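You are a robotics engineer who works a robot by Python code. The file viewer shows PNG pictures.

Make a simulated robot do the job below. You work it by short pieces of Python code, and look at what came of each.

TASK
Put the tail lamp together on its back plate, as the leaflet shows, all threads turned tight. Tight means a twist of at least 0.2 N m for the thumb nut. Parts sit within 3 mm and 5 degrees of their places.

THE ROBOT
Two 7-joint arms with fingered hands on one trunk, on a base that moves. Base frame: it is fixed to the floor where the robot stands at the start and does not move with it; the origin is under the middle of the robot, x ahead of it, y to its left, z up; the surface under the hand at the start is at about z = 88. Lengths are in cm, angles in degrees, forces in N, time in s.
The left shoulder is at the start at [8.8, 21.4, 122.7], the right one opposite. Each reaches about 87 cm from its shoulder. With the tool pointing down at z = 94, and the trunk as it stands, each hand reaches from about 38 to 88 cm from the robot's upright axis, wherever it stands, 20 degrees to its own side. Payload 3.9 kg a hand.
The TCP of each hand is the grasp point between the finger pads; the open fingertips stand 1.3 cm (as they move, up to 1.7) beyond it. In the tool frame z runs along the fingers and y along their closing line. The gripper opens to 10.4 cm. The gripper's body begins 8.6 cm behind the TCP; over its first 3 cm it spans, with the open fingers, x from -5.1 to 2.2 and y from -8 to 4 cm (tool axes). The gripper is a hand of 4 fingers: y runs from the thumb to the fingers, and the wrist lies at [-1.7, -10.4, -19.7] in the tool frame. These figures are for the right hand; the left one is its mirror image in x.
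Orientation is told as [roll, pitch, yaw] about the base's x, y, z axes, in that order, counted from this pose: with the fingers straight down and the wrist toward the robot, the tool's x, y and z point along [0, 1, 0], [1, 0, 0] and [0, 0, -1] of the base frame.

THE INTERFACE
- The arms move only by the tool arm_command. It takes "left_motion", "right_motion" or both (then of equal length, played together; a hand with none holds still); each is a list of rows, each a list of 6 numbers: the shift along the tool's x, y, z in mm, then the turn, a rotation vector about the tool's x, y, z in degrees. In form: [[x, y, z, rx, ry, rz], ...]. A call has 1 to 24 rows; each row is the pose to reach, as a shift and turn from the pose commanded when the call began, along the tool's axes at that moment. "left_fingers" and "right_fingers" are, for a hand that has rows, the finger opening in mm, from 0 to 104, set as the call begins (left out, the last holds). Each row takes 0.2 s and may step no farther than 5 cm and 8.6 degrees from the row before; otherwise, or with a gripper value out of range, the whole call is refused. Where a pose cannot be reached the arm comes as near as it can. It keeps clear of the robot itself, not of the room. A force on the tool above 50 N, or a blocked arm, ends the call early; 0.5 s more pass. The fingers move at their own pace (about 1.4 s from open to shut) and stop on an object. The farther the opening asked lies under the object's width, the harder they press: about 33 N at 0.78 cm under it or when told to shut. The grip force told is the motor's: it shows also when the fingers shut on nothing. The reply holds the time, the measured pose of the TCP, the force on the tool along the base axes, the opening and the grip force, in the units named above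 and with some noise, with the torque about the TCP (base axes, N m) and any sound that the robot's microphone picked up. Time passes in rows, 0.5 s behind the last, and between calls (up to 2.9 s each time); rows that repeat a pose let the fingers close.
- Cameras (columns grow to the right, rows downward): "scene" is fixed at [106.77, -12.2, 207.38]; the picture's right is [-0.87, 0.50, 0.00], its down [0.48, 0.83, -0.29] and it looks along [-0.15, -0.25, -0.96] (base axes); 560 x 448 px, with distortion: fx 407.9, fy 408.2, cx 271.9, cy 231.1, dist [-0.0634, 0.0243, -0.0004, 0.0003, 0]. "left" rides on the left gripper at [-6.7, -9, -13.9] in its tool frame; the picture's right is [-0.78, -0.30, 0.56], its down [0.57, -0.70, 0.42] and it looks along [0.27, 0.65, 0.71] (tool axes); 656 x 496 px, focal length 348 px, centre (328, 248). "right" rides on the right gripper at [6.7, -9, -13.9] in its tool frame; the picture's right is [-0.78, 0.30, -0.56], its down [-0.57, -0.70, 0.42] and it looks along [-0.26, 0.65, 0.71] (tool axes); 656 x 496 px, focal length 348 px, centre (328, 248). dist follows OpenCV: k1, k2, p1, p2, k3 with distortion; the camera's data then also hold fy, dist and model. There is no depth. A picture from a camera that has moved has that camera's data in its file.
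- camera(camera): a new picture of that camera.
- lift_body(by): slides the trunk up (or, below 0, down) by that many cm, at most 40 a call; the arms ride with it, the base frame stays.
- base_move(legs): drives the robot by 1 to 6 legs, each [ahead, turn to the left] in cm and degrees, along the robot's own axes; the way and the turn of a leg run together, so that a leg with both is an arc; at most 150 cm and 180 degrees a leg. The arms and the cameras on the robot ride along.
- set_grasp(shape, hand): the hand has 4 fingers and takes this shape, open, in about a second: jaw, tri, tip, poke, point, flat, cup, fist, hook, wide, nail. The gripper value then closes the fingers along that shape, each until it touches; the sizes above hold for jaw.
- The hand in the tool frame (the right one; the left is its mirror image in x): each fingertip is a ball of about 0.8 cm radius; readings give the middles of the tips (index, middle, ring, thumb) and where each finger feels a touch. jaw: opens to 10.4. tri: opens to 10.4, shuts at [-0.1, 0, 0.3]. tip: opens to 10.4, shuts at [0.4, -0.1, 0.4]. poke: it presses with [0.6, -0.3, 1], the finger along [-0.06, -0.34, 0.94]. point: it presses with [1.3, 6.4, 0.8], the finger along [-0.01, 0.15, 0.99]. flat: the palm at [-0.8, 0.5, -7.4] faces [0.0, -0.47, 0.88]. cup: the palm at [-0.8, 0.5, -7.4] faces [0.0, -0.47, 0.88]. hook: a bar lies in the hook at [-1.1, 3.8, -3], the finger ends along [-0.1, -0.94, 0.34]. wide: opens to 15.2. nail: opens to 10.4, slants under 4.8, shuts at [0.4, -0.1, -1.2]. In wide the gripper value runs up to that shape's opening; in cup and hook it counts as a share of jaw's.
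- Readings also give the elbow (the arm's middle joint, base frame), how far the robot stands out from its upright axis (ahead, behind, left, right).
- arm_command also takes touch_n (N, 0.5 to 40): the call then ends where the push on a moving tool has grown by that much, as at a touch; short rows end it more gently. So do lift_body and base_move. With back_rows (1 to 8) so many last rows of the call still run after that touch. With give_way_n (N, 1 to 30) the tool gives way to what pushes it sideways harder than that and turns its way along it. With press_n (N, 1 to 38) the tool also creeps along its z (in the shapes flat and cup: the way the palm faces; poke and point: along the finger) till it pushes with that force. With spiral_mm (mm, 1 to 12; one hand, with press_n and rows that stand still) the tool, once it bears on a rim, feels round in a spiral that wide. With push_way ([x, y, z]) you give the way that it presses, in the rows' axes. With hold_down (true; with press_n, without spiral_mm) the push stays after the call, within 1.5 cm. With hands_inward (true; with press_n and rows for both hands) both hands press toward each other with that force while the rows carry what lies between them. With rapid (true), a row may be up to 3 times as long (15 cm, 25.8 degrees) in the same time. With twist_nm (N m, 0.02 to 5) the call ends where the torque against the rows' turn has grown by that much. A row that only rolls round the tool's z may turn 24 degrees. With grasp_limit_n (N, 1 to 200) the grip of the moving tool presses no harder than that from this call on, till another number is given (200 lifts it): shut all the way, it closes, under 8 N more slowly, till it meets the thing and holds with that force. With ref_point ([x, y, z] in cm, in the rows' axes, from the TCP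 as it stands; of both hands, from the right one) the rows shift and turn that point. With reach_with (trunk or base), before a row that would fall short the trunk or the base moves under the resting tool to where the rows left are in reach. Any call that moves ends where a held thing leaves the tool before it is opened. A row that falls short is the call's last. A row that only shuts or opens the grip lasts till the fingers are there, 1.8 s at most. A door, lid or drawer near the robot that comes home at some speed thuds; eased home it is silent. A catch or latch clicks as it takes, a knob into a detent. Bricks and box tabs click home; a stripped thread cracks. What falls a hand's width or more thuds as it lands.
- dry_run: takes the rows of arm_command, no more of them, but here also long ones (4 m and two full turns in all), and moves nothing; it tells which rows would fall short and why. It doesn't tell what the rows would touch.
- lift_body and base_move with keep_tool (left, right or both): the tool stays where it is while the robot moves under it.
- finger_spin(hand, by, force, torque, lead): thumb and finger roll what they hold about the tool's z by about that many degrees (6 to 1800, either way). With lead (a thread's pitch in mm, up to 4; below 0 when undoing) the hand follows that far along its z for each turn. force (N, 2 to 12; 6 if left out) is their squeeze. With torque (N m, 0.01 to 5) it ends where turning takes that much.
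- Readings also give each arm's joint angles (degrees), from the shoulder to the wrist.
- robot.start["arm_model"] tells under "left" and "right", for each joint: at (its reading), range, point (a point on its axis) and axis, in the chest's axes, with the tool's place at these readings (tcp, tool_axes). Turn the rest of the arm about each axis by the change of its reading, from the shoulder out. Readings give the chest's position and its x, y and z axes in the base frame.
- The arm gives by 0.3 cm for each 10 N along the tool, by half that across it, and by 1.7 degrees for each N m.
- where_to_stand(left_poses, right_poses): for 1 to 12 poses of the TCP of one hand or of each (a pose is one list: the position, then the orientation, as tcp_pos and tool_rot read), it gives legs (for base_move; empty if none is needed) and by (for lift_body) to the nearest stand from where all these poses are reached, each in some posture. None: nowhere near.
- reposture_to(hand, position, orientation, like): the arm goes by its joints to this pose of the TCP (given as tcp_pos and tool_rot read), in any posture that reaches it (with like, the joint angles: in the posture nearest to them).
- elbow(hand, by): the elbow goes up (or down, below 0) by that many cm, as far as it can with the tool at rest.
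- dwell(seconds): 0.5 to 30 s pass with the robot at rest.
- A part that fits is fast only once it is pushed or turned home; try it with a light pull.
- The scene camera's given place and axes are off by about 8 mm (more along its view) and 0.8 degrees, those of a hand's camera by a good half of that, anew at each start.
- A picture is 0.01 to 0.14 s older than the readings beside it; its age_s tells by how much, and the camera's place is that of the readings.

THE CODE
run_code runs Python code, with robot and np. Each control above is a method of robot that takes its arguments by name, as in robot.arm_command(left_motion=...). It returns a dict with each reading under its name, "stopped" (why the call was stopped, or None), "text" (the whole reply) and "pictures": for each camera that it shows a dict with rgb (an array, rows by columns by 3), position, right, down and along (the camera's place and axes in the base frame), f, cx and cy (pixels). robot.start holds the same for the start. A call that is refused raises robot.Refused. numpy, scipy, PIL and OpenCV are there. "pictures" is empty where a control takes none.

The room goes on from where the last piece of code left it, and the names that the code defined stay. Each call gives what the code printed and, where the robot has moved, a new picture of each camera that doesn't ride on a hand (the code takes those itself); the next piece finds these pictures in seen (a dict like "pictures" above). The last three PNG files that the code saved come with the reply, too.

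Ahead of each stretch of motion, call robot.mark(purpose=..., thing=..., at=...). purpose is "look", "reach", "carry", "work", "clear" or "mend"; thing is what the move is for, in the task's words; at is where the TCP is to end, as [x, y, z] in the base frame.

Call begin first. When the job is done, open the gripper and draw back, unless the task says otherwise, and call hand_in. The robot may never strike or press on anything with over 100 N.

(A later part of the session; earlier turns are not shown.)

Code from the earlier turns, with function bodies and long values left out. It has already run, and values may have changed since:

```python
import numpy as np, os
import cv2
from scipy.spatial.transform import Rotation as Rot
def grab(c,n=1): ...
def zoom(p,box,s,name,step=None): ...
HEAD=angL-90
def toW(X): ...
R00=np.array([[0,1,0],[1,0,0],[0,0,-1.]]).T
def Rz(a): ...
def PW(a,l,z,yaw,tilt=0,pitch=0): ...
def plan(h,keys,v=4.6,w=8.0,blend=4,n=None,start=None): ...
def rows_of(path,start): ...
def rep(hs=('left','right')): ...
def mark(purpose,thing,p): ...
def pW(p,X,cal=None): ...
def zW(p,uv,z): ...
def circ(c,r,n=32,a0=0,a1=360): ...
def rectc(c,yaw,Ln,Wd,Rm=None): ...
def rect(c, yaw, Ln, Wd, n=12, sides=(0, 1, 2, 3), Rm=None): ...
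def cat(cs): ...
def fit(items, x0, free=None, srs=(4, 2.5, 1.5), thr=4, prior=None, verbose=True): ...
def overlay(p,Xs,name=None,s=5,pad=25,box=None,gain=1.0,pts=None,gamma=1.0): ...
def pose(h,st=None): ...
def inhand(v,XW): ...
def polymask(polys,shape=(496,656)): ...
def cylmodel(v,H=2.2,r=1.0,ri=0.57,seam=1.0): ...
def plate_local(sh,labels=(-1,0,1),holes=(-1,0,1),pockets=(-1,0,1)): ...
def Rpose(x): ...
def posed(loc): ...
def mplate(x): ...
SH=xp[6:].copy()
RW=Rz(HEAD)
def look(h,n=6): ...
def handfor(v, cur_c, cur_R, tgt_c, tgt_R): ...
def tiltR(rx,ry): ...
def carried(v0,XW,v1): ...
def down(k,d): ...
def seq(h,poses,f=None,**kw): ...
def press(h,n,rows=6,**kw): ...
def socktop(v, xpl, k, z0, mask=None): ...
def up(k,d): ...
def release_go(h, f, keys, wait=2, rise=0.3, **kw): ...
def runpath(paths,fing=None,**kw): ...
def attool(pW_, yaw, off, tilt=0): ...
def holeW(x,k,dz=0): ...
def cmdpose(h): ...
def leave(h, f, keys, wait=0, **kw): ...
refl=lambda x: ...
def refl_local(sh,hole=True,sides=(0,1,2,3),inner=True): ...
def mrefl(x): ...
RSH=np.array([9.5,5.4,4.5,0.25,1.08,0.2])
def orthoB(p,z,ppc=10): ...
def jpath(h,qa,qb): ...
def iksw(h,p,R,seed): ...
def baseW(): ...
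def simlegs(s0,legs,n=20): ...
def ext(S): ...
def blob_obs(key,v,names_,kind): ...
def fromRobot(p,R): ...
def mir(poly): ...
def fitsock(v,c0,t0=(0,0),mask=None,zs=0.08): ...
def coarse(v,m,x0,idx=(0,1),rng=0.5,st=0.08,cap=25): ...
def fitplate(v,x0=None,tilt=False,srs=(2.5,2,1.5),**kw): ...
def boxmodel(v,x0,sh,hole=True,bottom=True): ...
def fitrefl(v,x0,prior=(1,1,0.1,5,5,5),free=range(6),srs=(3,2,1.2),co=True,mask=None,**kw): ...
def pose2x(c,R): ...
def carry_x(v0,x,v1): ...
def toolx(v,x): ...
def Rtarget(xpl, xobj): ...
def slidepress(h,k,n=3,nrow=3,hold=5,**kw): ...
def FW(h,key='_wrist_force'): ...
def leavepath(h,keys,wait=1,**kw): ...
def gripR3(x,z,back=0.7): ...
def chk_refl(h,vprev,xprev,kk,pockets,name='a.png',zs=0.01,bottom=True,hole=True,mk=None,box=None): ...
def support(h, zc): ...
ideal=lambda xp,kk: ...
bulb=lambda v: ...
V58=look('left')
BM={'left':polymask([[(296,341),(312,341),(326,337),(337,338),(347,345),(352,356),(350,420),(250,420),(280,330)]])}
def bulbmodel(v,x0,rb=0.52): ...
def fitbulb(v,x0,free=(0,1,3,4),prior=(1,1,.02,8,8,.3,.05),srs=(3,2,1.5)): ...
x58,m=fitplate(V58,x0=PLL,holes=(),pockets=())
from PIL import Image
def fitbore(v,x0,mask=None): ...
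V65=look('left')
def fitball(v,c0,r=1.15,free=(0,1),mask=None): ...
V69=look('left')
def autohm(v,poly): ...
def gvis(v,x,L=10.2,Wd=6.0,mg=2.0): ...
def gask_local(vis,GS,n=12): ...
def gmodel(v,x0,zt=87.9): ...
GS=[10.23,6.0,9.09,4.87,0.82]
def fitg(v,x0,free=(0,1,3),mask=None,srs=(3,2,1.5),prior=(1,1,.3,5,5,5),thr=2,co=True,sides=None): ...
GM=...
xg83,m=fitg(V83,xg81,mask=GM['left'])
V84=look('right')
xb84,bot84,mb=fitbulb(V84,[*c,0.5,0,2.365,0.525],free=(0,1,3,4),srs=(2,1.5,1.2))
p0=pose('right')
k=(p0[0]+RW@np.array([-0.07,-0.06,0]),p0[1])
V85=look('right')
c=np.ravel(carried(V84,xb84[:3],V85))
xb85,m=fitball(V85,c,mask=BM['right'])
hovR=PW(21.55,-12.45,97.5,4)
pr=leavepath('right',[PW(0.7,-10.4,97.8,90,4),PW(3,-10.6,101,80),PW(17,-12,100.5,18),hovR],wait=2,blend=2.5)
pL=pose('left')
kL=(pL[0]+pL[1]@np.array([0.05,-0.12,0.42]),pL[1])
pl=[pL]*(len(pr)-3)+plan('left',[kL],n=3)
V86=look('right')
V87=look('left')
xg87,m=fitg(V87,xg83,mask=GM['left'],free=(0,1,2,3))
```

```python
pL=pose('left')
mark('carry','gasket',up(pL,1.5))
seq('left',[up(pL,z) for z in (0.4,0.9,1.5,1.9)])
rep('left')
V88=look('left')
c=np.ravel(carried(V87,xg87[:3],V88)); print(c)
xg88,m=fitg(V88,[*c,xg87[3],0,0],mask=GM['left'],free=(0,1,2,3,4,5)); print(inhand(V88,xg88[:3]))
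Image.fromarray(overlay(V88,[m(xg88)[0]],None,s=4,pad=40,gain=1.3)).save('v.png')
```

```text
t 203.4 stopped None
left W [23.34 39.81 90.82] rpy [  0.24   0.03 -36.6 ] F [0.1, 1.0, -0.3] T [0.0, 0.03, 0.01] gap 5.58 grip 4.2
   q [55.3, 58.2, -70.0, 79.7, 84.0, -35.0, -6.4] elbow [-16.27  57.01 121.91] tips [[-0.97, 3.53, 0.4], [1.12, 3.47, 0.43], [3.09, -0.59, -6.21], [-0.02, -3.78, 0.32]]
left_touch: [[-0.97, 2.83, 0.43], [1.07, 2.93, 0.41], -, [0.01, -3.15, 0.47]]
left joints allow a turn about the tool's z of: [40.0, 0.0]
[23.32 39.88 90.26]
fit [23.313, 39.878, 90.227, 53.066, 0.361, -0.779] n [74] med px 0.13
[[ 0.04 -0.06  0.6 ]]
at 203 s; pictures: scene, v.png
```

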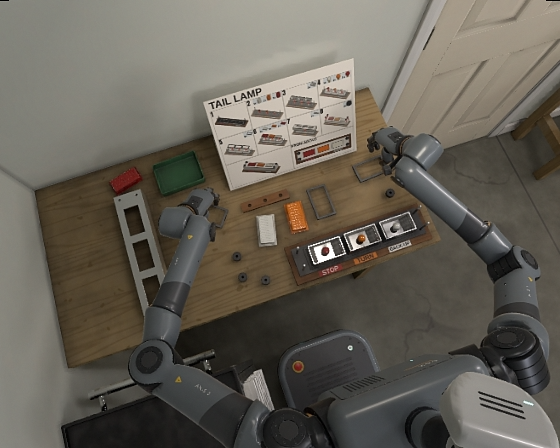

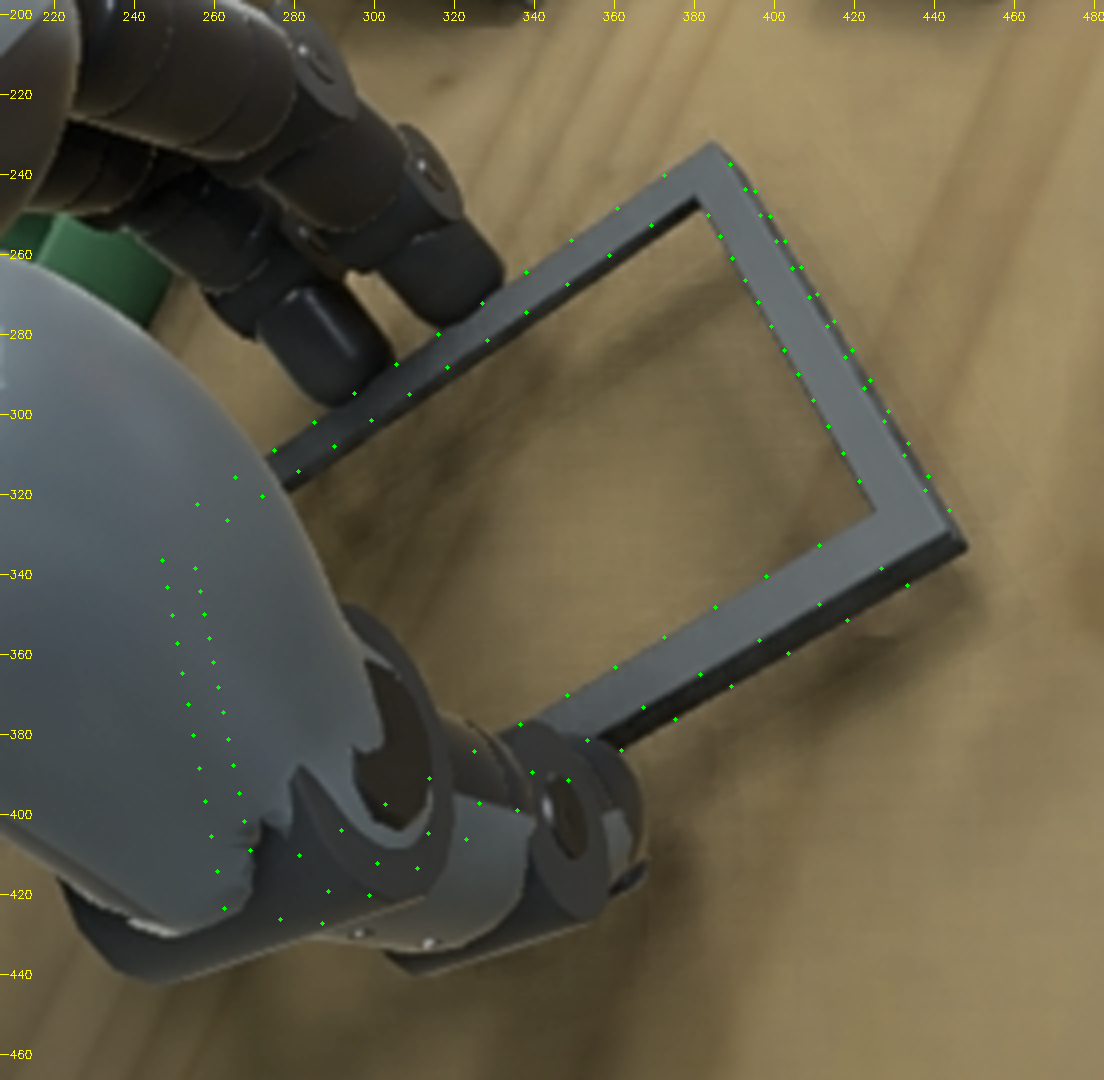

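```python
mk=polymask([[(656,0),(325,200),(300,270),(300,290),(330,310),(335,335),(310,350),(278,352),(274,385),(290,402),(400,440),(656,495)]])
xg3,m=fitg(V86,[21.55,-12.45,88.75,93.8,0,0],mask=mk)
overlay(V86,[m(xg3)[0]],'o.png',s=4,pad=30)
kR=PW(xg3[0],xg3[1],89.6,xg3[3]-90)
kL=handfor(V88,xg88[:3],Rpose(xg88),np.array([0.68,11.35,96.6]),Rz(90))
print(toW(kL[0]))
pL=pose('left')
pll=plan('left',[PW(22.5,38.5,95,-35),PW(12,25,100.6,-16),PW(2,13,100.6,-2),up(kL,1.0),kL],blend=3,n=14)
prr=[pose('right')]*3+plan('right',[up(kR,3),kR],n=9,blend=1)
pll+=[pll[-1]]
mark('carry','gasket',kL)
r=runpath({'left':pll,'right':prr},{'right':73})
rep()
V89=look('left'); V90=look('right')
Image.fromarray(V89['rgb']).resize((1312,992)).save('v.png')
```

```text
fit [21.542, -12.451, 88.75, 93.909, 0.0, 0.0] n [91] med px 0.09
[ 0.75 11.32 97.2 ]
t 206.7 stopped None
left W [ 0.59 11.48 97.21] rpy [-0.62  0.24 -0.29] F [0.6, 0.3, 0.2] T [0.01, 0.02, 0.02] gap 5.58 grip 4.0
   q [54.2, 35.9, -79.8, 123.6, 20.9, -92.7, 96.8] elbow [-12.65  47.98 115.65] tips [[-0.97, 3.53, 0.4], [1.12, 3.47, 0.43], [3.09, -0.59, -6.21], [-0.02, -3.78, 0.32]]
right W [ 21.73 -12.4   89.59] rpy [-0.32  0.26  3.9 ] F [0.4, 0.1, -0.3] T [0.01, 0.0, -0.03] gap 7.31 grip 0.0
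   q [26.8, 40.7, -31.5, 86.2, 30.8, -57.3, 29.3] elbow [-22.5  -23.89 109.45] tips [[1.1, 4.36, 0.3], [-1.14, 4.49, 0.42], [-3.01, -0.76, -5.34], [-0.03, -4.59, 0.33]]
left_touch: [[-1.01, 2.88, 0.49], [1.13, 2.96, 0.48], -, [0.08, -3.06, 0.68]]
left joints allow a turn about the tool's z of: [260.0, -70.0]
right joints allow a turn about the tool's z of: [110.0, -80.0]
at 207 s; pictures: scene, o.png, v.png
```

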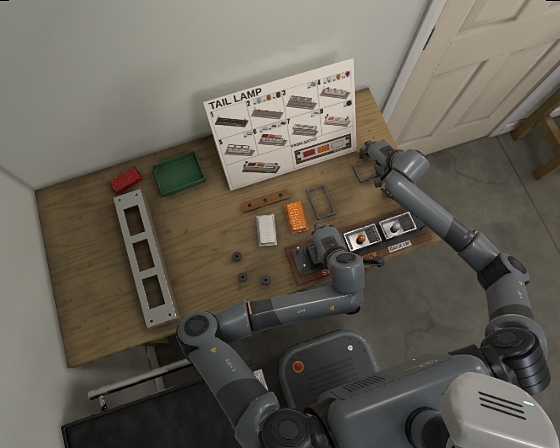

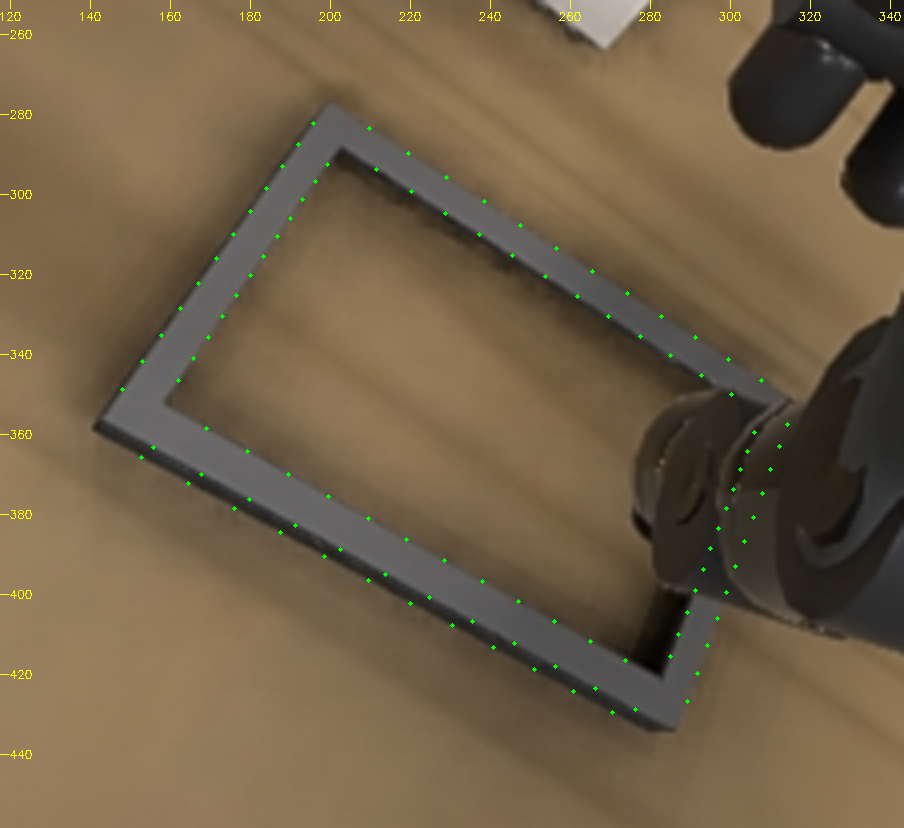

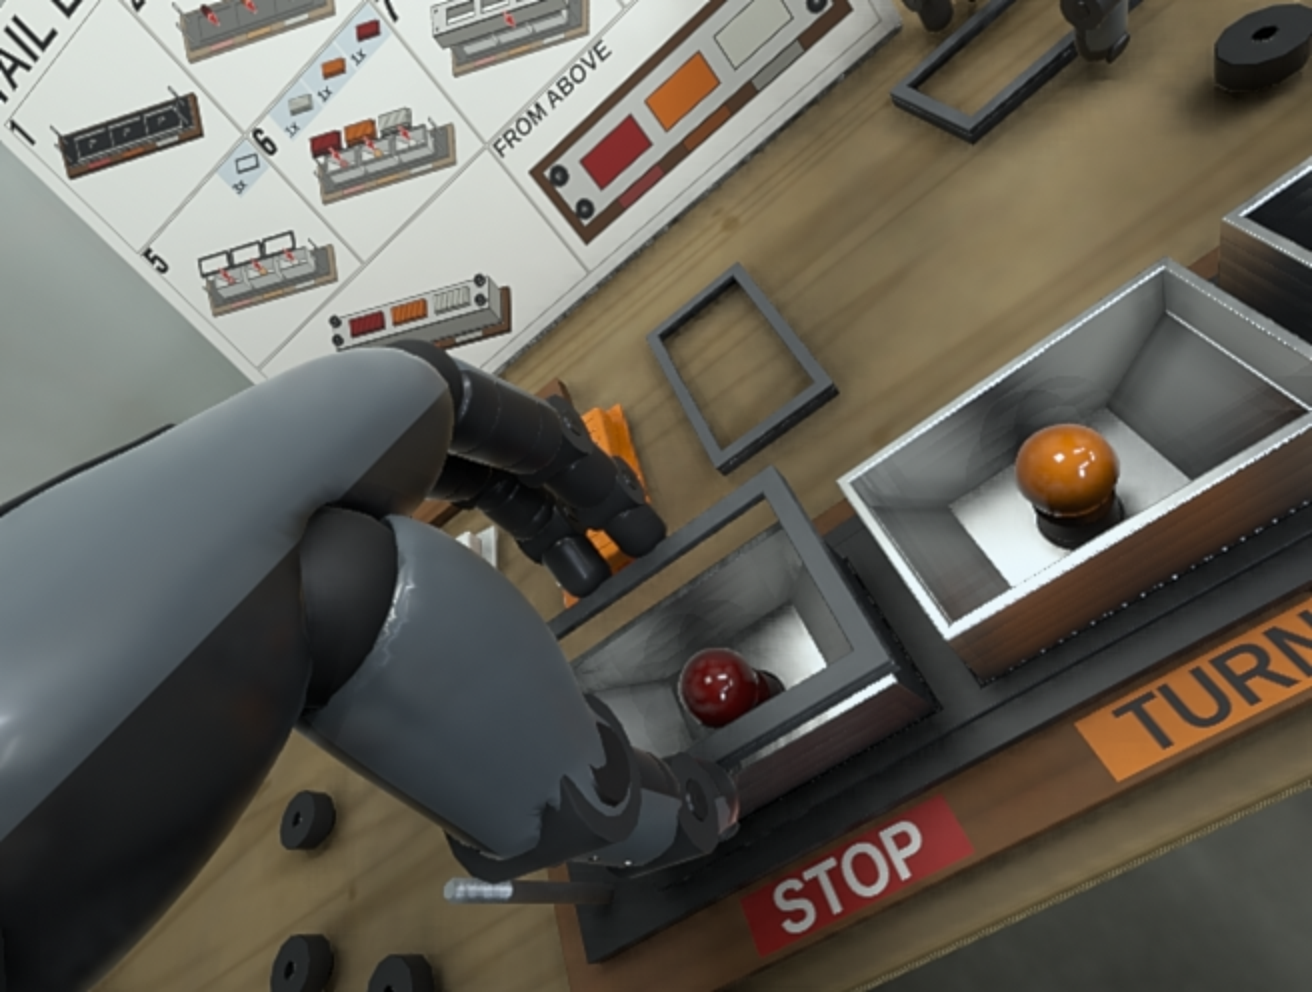

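```python
c=np.ravel(carried(V88,xg88[:3],V89)); print(c)
xg89,m=fitg(V89,[*c,90,0,-1],mask=GM['left'],free=(0,1,2,3,4,5),co=False,srs=(2.5,2,1.5)); print(inhand(V89,xg89[:3]))
print(RSH)
def occl(v,xg,dil=2):
    # pixels hidden by the gasket
    L,Wd,Li,Wi,h=GS; Rm=Rpose(xg); mk=np.zeros((496,656),np.uint8)
    for z in np.linspace(0,-h,5):
        o=pW(v,np.array(rectc([0,0,z],0,L,Wd))@Rm.T+xg[:3]); 
        i=pW(v,np.array(rectc([0,0,z],0,*( (Li,Wi) if z>-0.35 else (L-0.4,Wd-0.4))))@Rm.T+xg[:3])
        t=np.zeros_like(mk); cv2.fillPoly(t,[np.round(o).astype(np.int32)],1); cv2.fillPoly(t,[np.round(i).astype(np.int32)],0); mk|=t
    return cv2.dilate(mk,np.ones((2*dil+1,2*dil+1),np.uint8))>0
def rim_local(n=20): return cat([rect([0,0,0],0,9.5,5.4,n),rect([0,0,0],0,9.0,4.9,n)])
def fitrim(v,x0,mask,free=(0,1,3),srs=(2,1.5,1.2),co=True):
    keep=v.get('mask'); v['mask']=mask; m=posed(rim_local())
    if co: x0=coarse(v,m,x0,rng=0.32,st=0.05)
    x=fit([(v,m)],x0,free=free,srs=srs,prior=(1,1,.2,3,2,2),thr=3); v['mask']=keep; return x,m
xt89,mt=fitrim(V89,[0.68,0.35,94.5,90,0,0],None,free=(0,1,2,3))
xr89,mr=fitrim(V89,[xt89[0],xt89[1]+11,xt89[2],90,0,0],GM['left']|occl(V89,xg89),co=False)
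overlay(V89,[m(xg89)[0],mr(xr89)[0]],'o.png',s=6,pad=15,gain=1.5)
overlay(V89,[mt(xt89)[0]],'v.png',s=5,pad=15,gain=1.0)
```

```text
[ 0.52 11.51 96.62]
fit [0.571, 11.509, 96.461, 89.513, 0.077, -1.216] n [63] med px 0.21
[[ 0.04 -0.02  0.75]]
[9.5  5.4  4.5  0.25 1.08 0.2 ]
fit [0.55, 0.591, 94.617, 89.948, 0.0, 0.0] n [148] med px 0.21
fit [0.567, 11.591, 94.617, 89.627, 0.0, 0.0] n [36] med px 0.28
at 207 s; pictures: o.png, v.png
```

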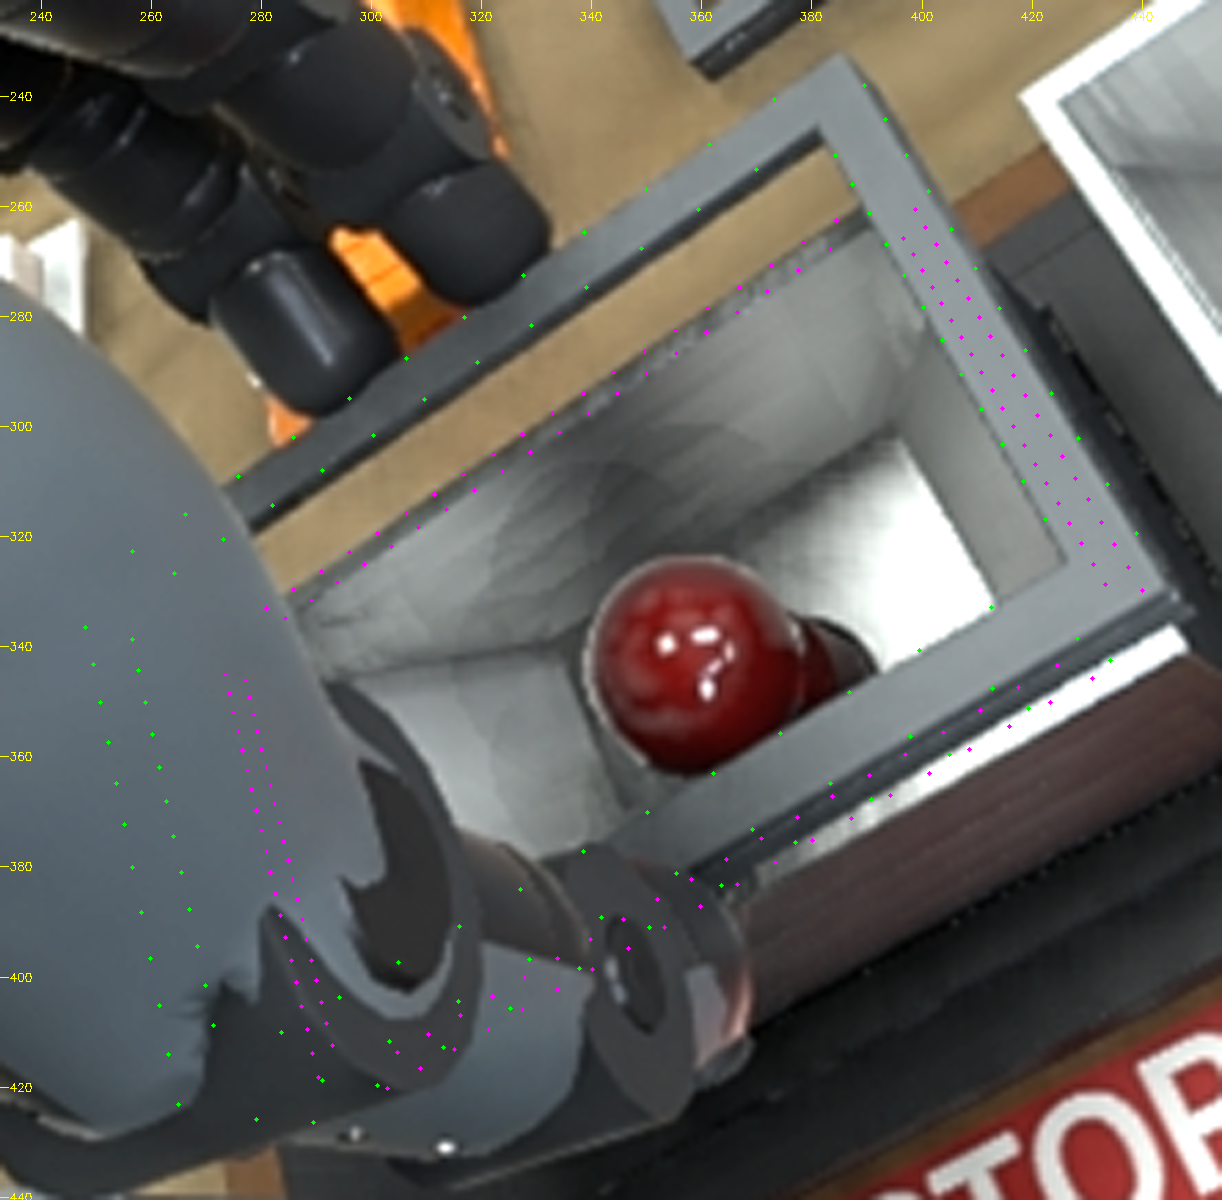

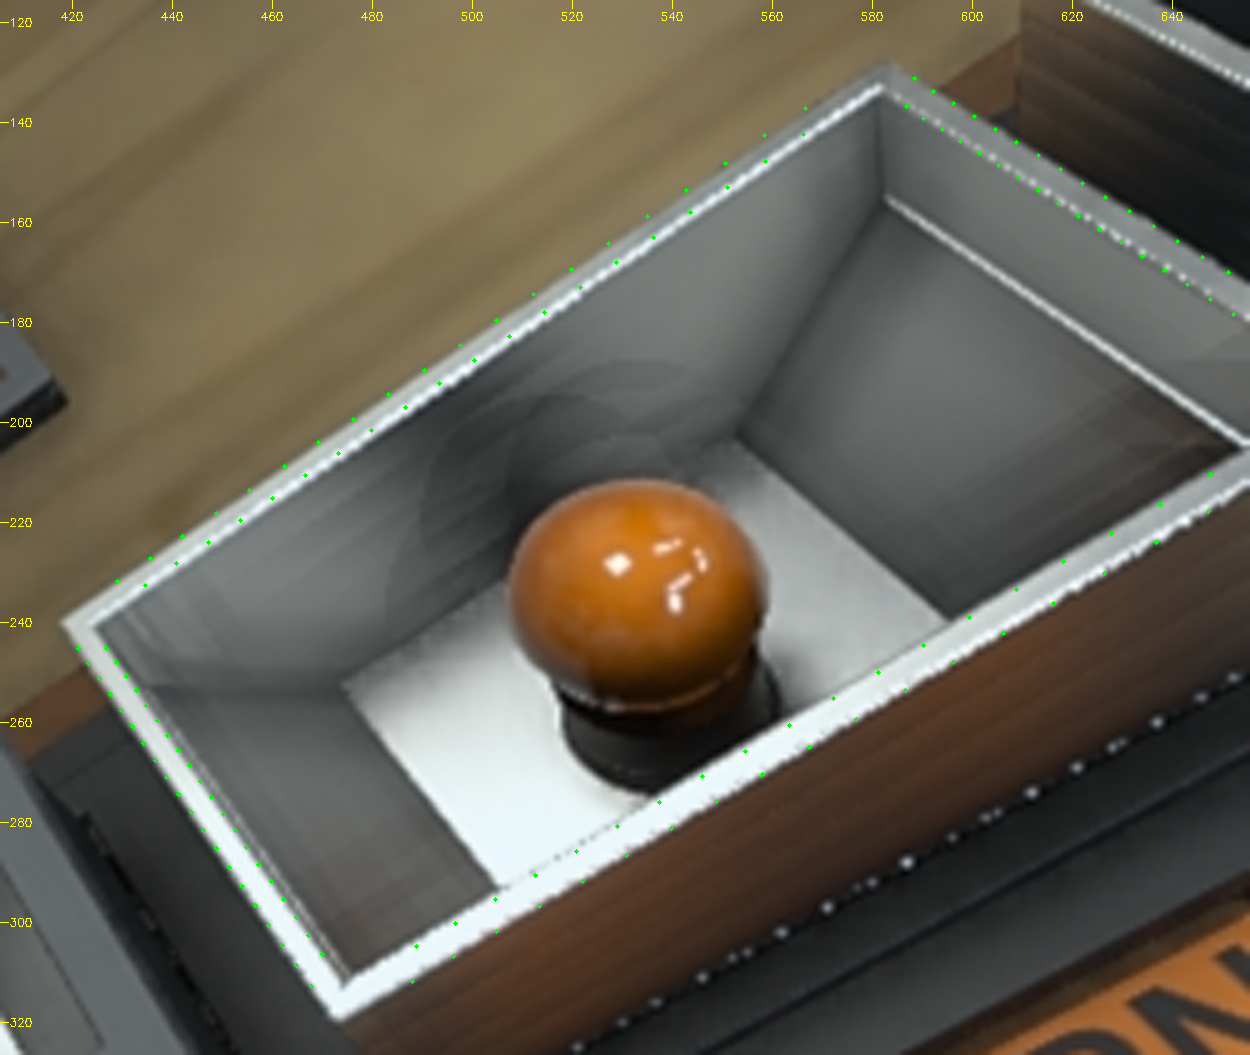

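```python
xg89,m=fitg(V89,[*c,90,0,-1],mask=GM['left'],free=(0,1,2,3,4,5),co=False,srs=(2.5,2,1.5),sides=[]); print(inhand(V89,xg89[:3]))
xg89,m=fitg(V89,xg89,mask=GM['left'],free=(0,1,2,3,4,5),co=False,srs=(1.5,1.2),sides=[]); print(inhand(V89,xg89[:3]))
zoom(V89,(420,310,470,360),20,'z.png')
for u in [(448.5,341.3),(445.2,336.2)]: print(zW(V89,u,xt89[2]))
print('turn corner',zW(V89,(473.5,319.7),xt89[2]), zW(V89,(417.8,240),xt89[2]))
mb_=posed(gask_local([1,2,3,0],GS))
overlay(V89,[mb_(xg89)[0],mr(xr89)[0],posed((np.array(rectc([0,0,0],0,9.5,5.4)),np.zeros((4,3))))(xr89)[0]],'o.png',s=6,pad=15,gain=1.5)
```

```text
fit [0.75, 11.55, 96.117, 89.226, -0.486, -3.702] n [57] med px 0.15
[[0.09 0.16 1.1 ]]
fit [0.775, 11.556, 96.068, 89.165, -0.618, -4.098] n [57] med px 0.13
[[0.09 0.19 1.14]]
[-2.39  6.8  94.62]
[-2.11  6.8  94.62]
turn corner [-2.12  5.31 94.62] [ 3.22  5.33 94.62]
at 207 s; pictures: z.png, o.png
```

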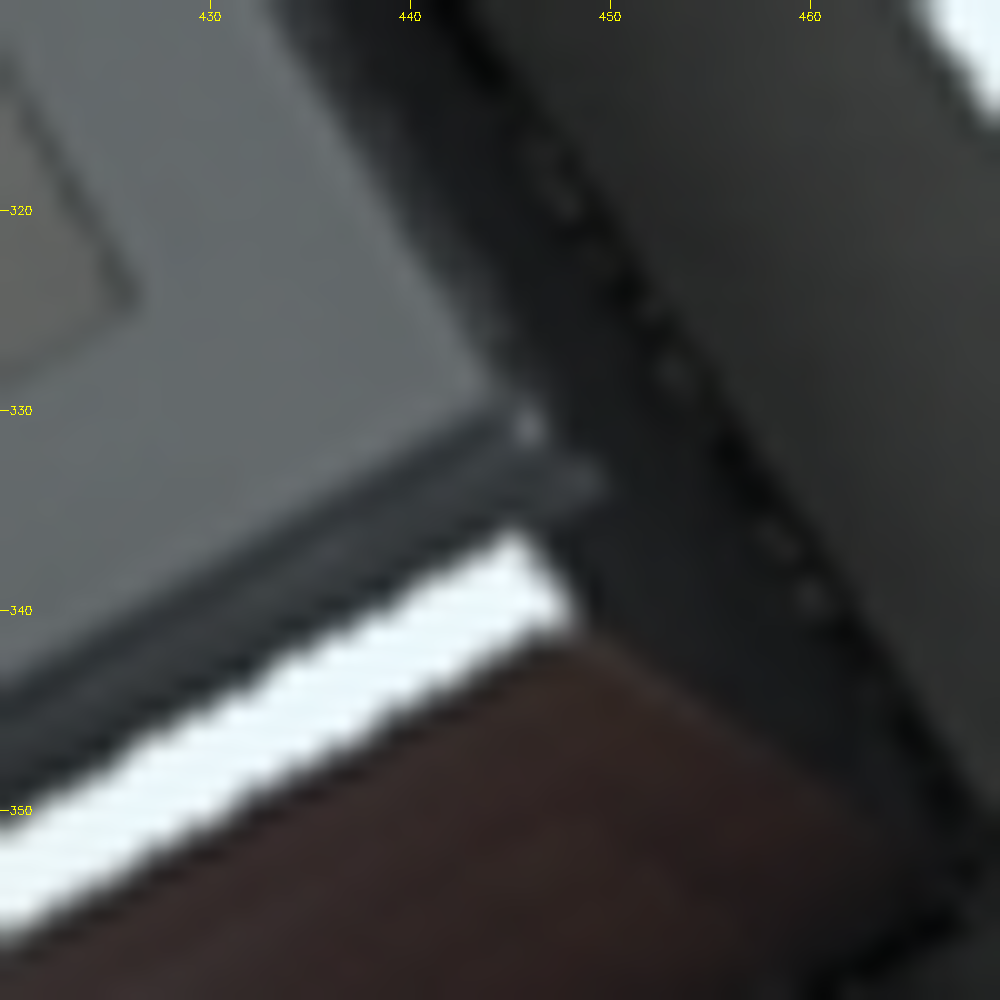

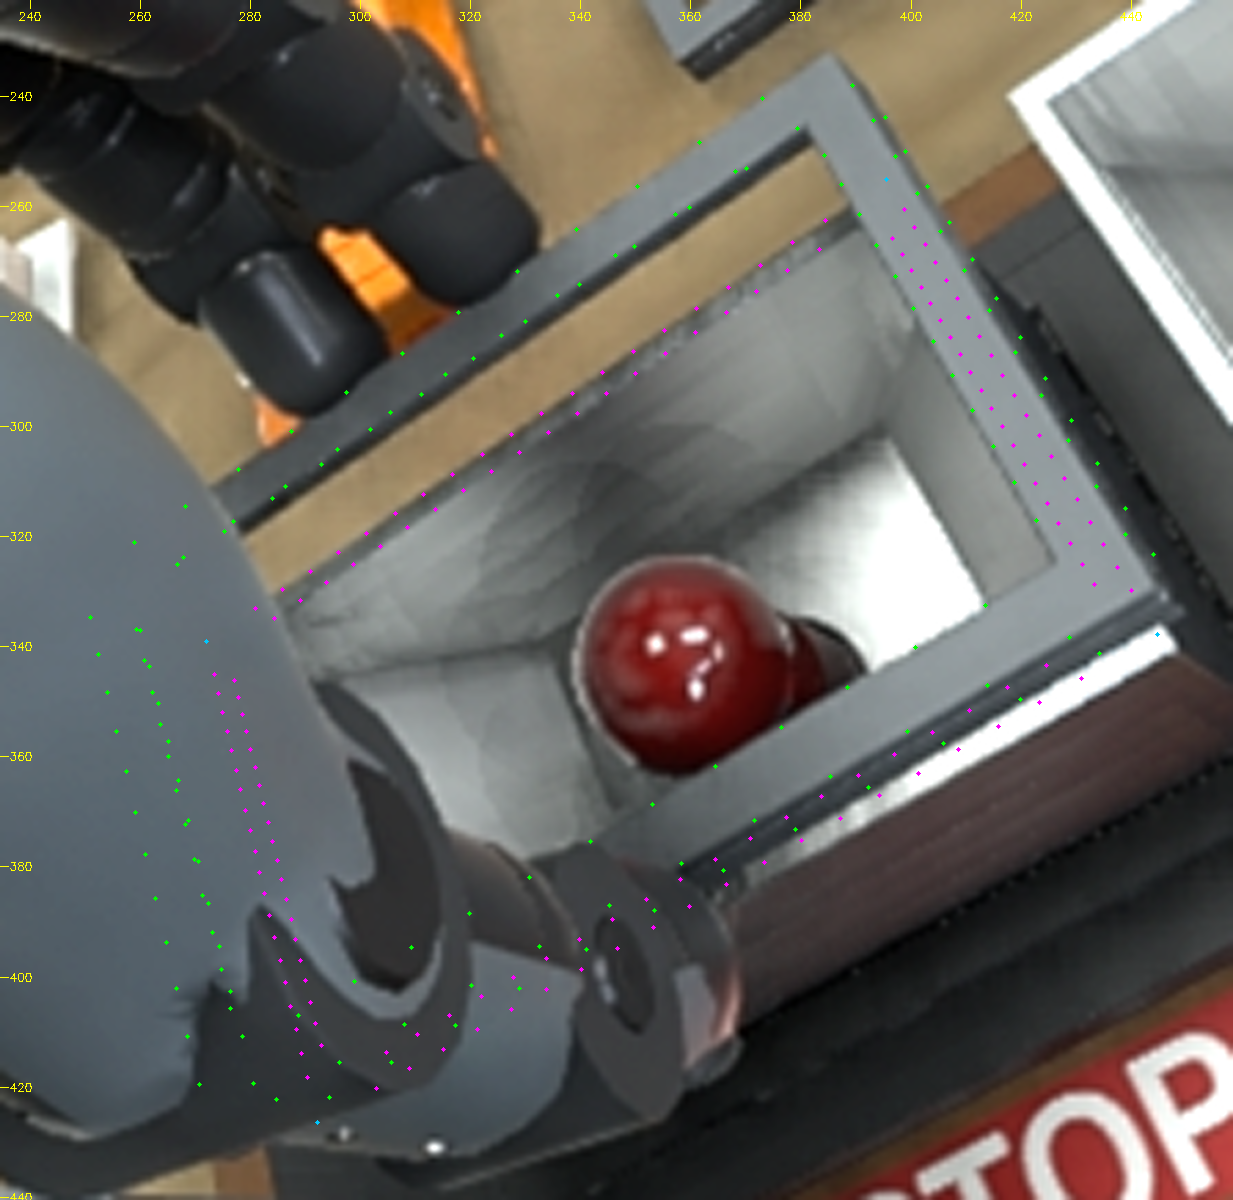

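```python
def boxpts(x,H=4.5):
    return posed(cat([rect([0,0,0],0,9.5,5.4,20),rect([0,0,-H],0,9.5,5.4,20,sides=(0,1,2,3))]))(x)[0]
xs_=[xt89[0],xt89[1]+11,xt89[2],90,0,0]
overlay(V89,[boxpts(xs_),boxpts(xt89)],'o.png',s=4,box=(270,200,600,470),gain=1.8,gamma=0.8)
zoom(V89,(270,230,420,350),9,'z.png')
S5=grab('scene',6); S5['hand']='scene'
zoom(S5,(280,200,440,290),8,'s.png')
```

```text
at 207 s; pictures: o.png, z.png, s.png
```

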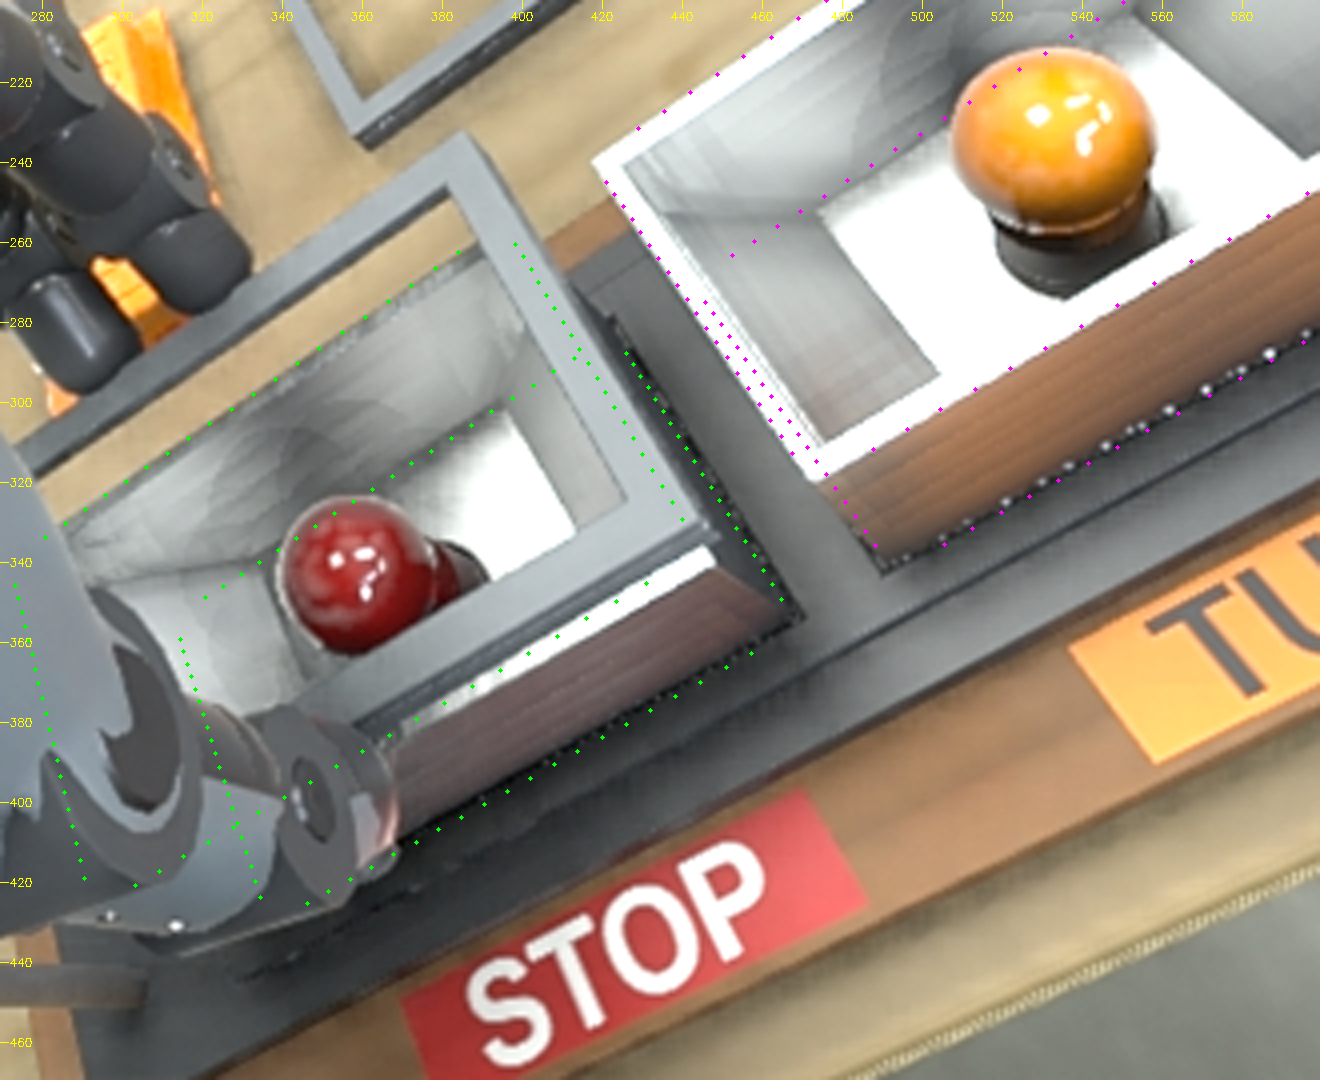

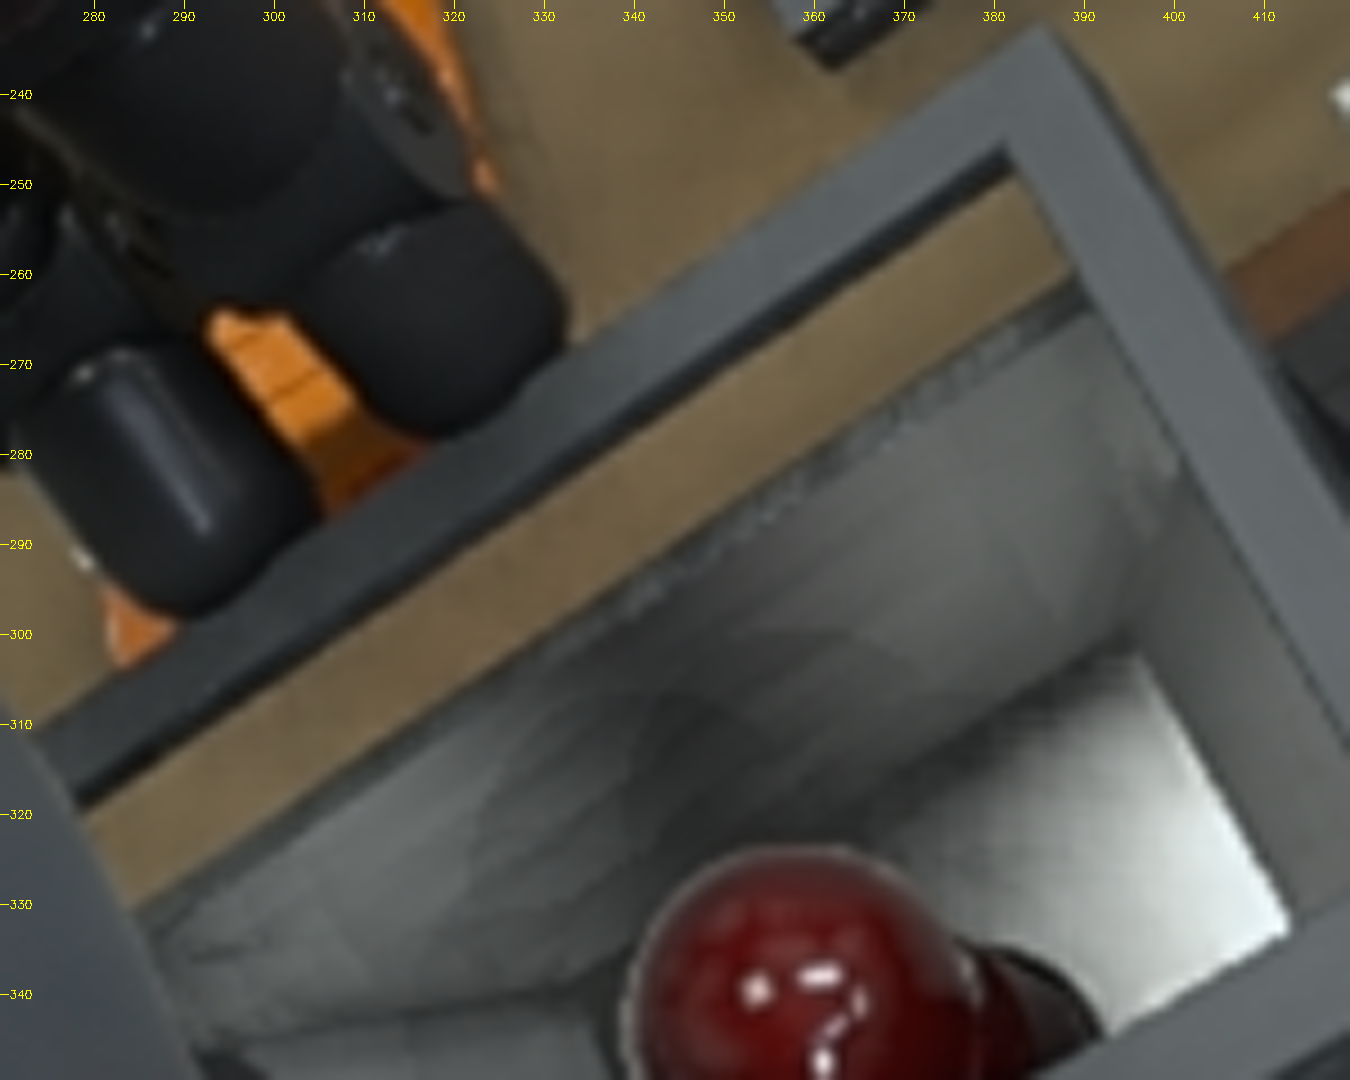

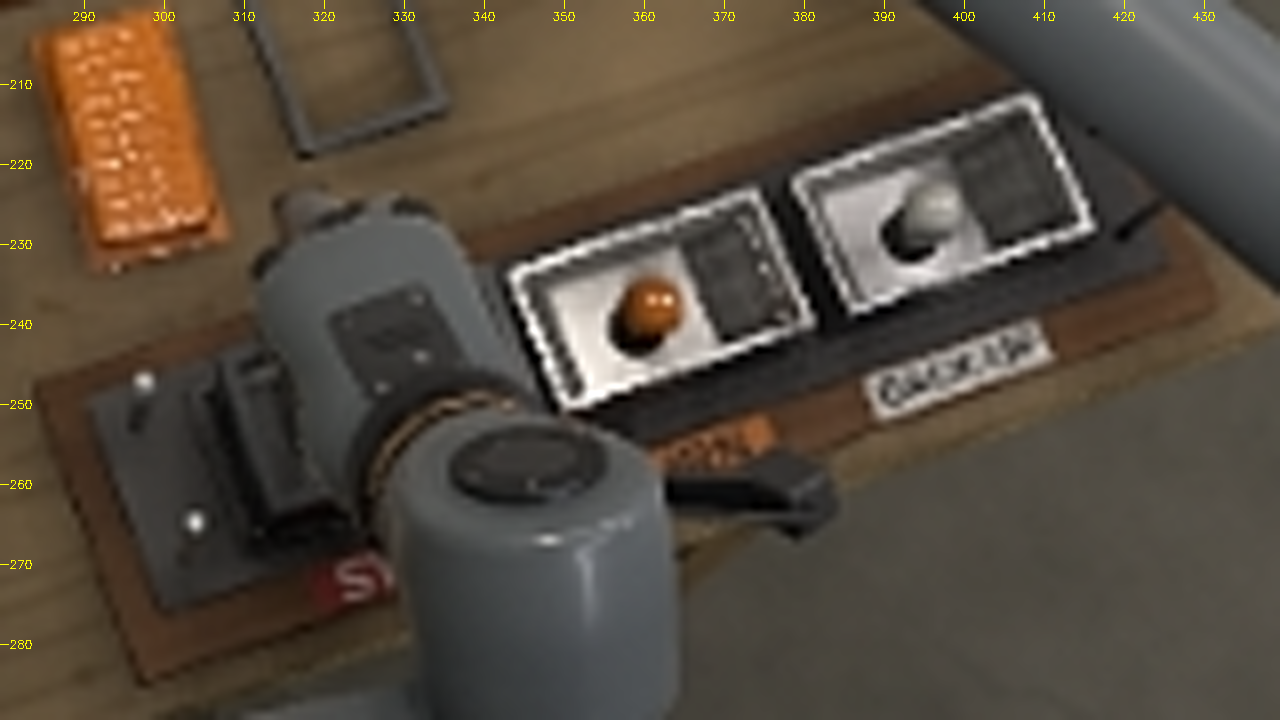

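```python
print('SH',SH)
mk=GM['left']|occl(V89,[*c[:2],96.52,89.5,0.1,-1.2],dil=1)
x0=[xt89[0]+0.08,11.55,90.25,90,0,-3.3]
xR89,m=fitrefl(V89,x0,mask=mk,co=False,srs=(2,1.5,1.2),hole=False,prior=(1,1,.1,3,3,5))
overlay(V89,[m(xR89)[0]],'o.png',s=6,box=(270,240,480,430),gain=1.8,gamma=0.8)
ims=[]
for v,xp in ((V58,x58),(V65,x58),(V69,x58)):
    ims.append(overlay(v,[ideal(xp,1),ideal(xp,0)],None,s=2.4,box=(230,170,480,496),gain=1.4))
Image.fromarray(np.hstack(ims)).save('v.png')
```

```text
SH [-0.7  -5.19 11.    1.05  9.74  5.61  0.36  6.99  1.6 ]
fit [0.786, 11.415, 90.094, 89.463, -0.243, -3.946] n [65] med px 0.16
at 207 s; pictures: o.png, v.png
```

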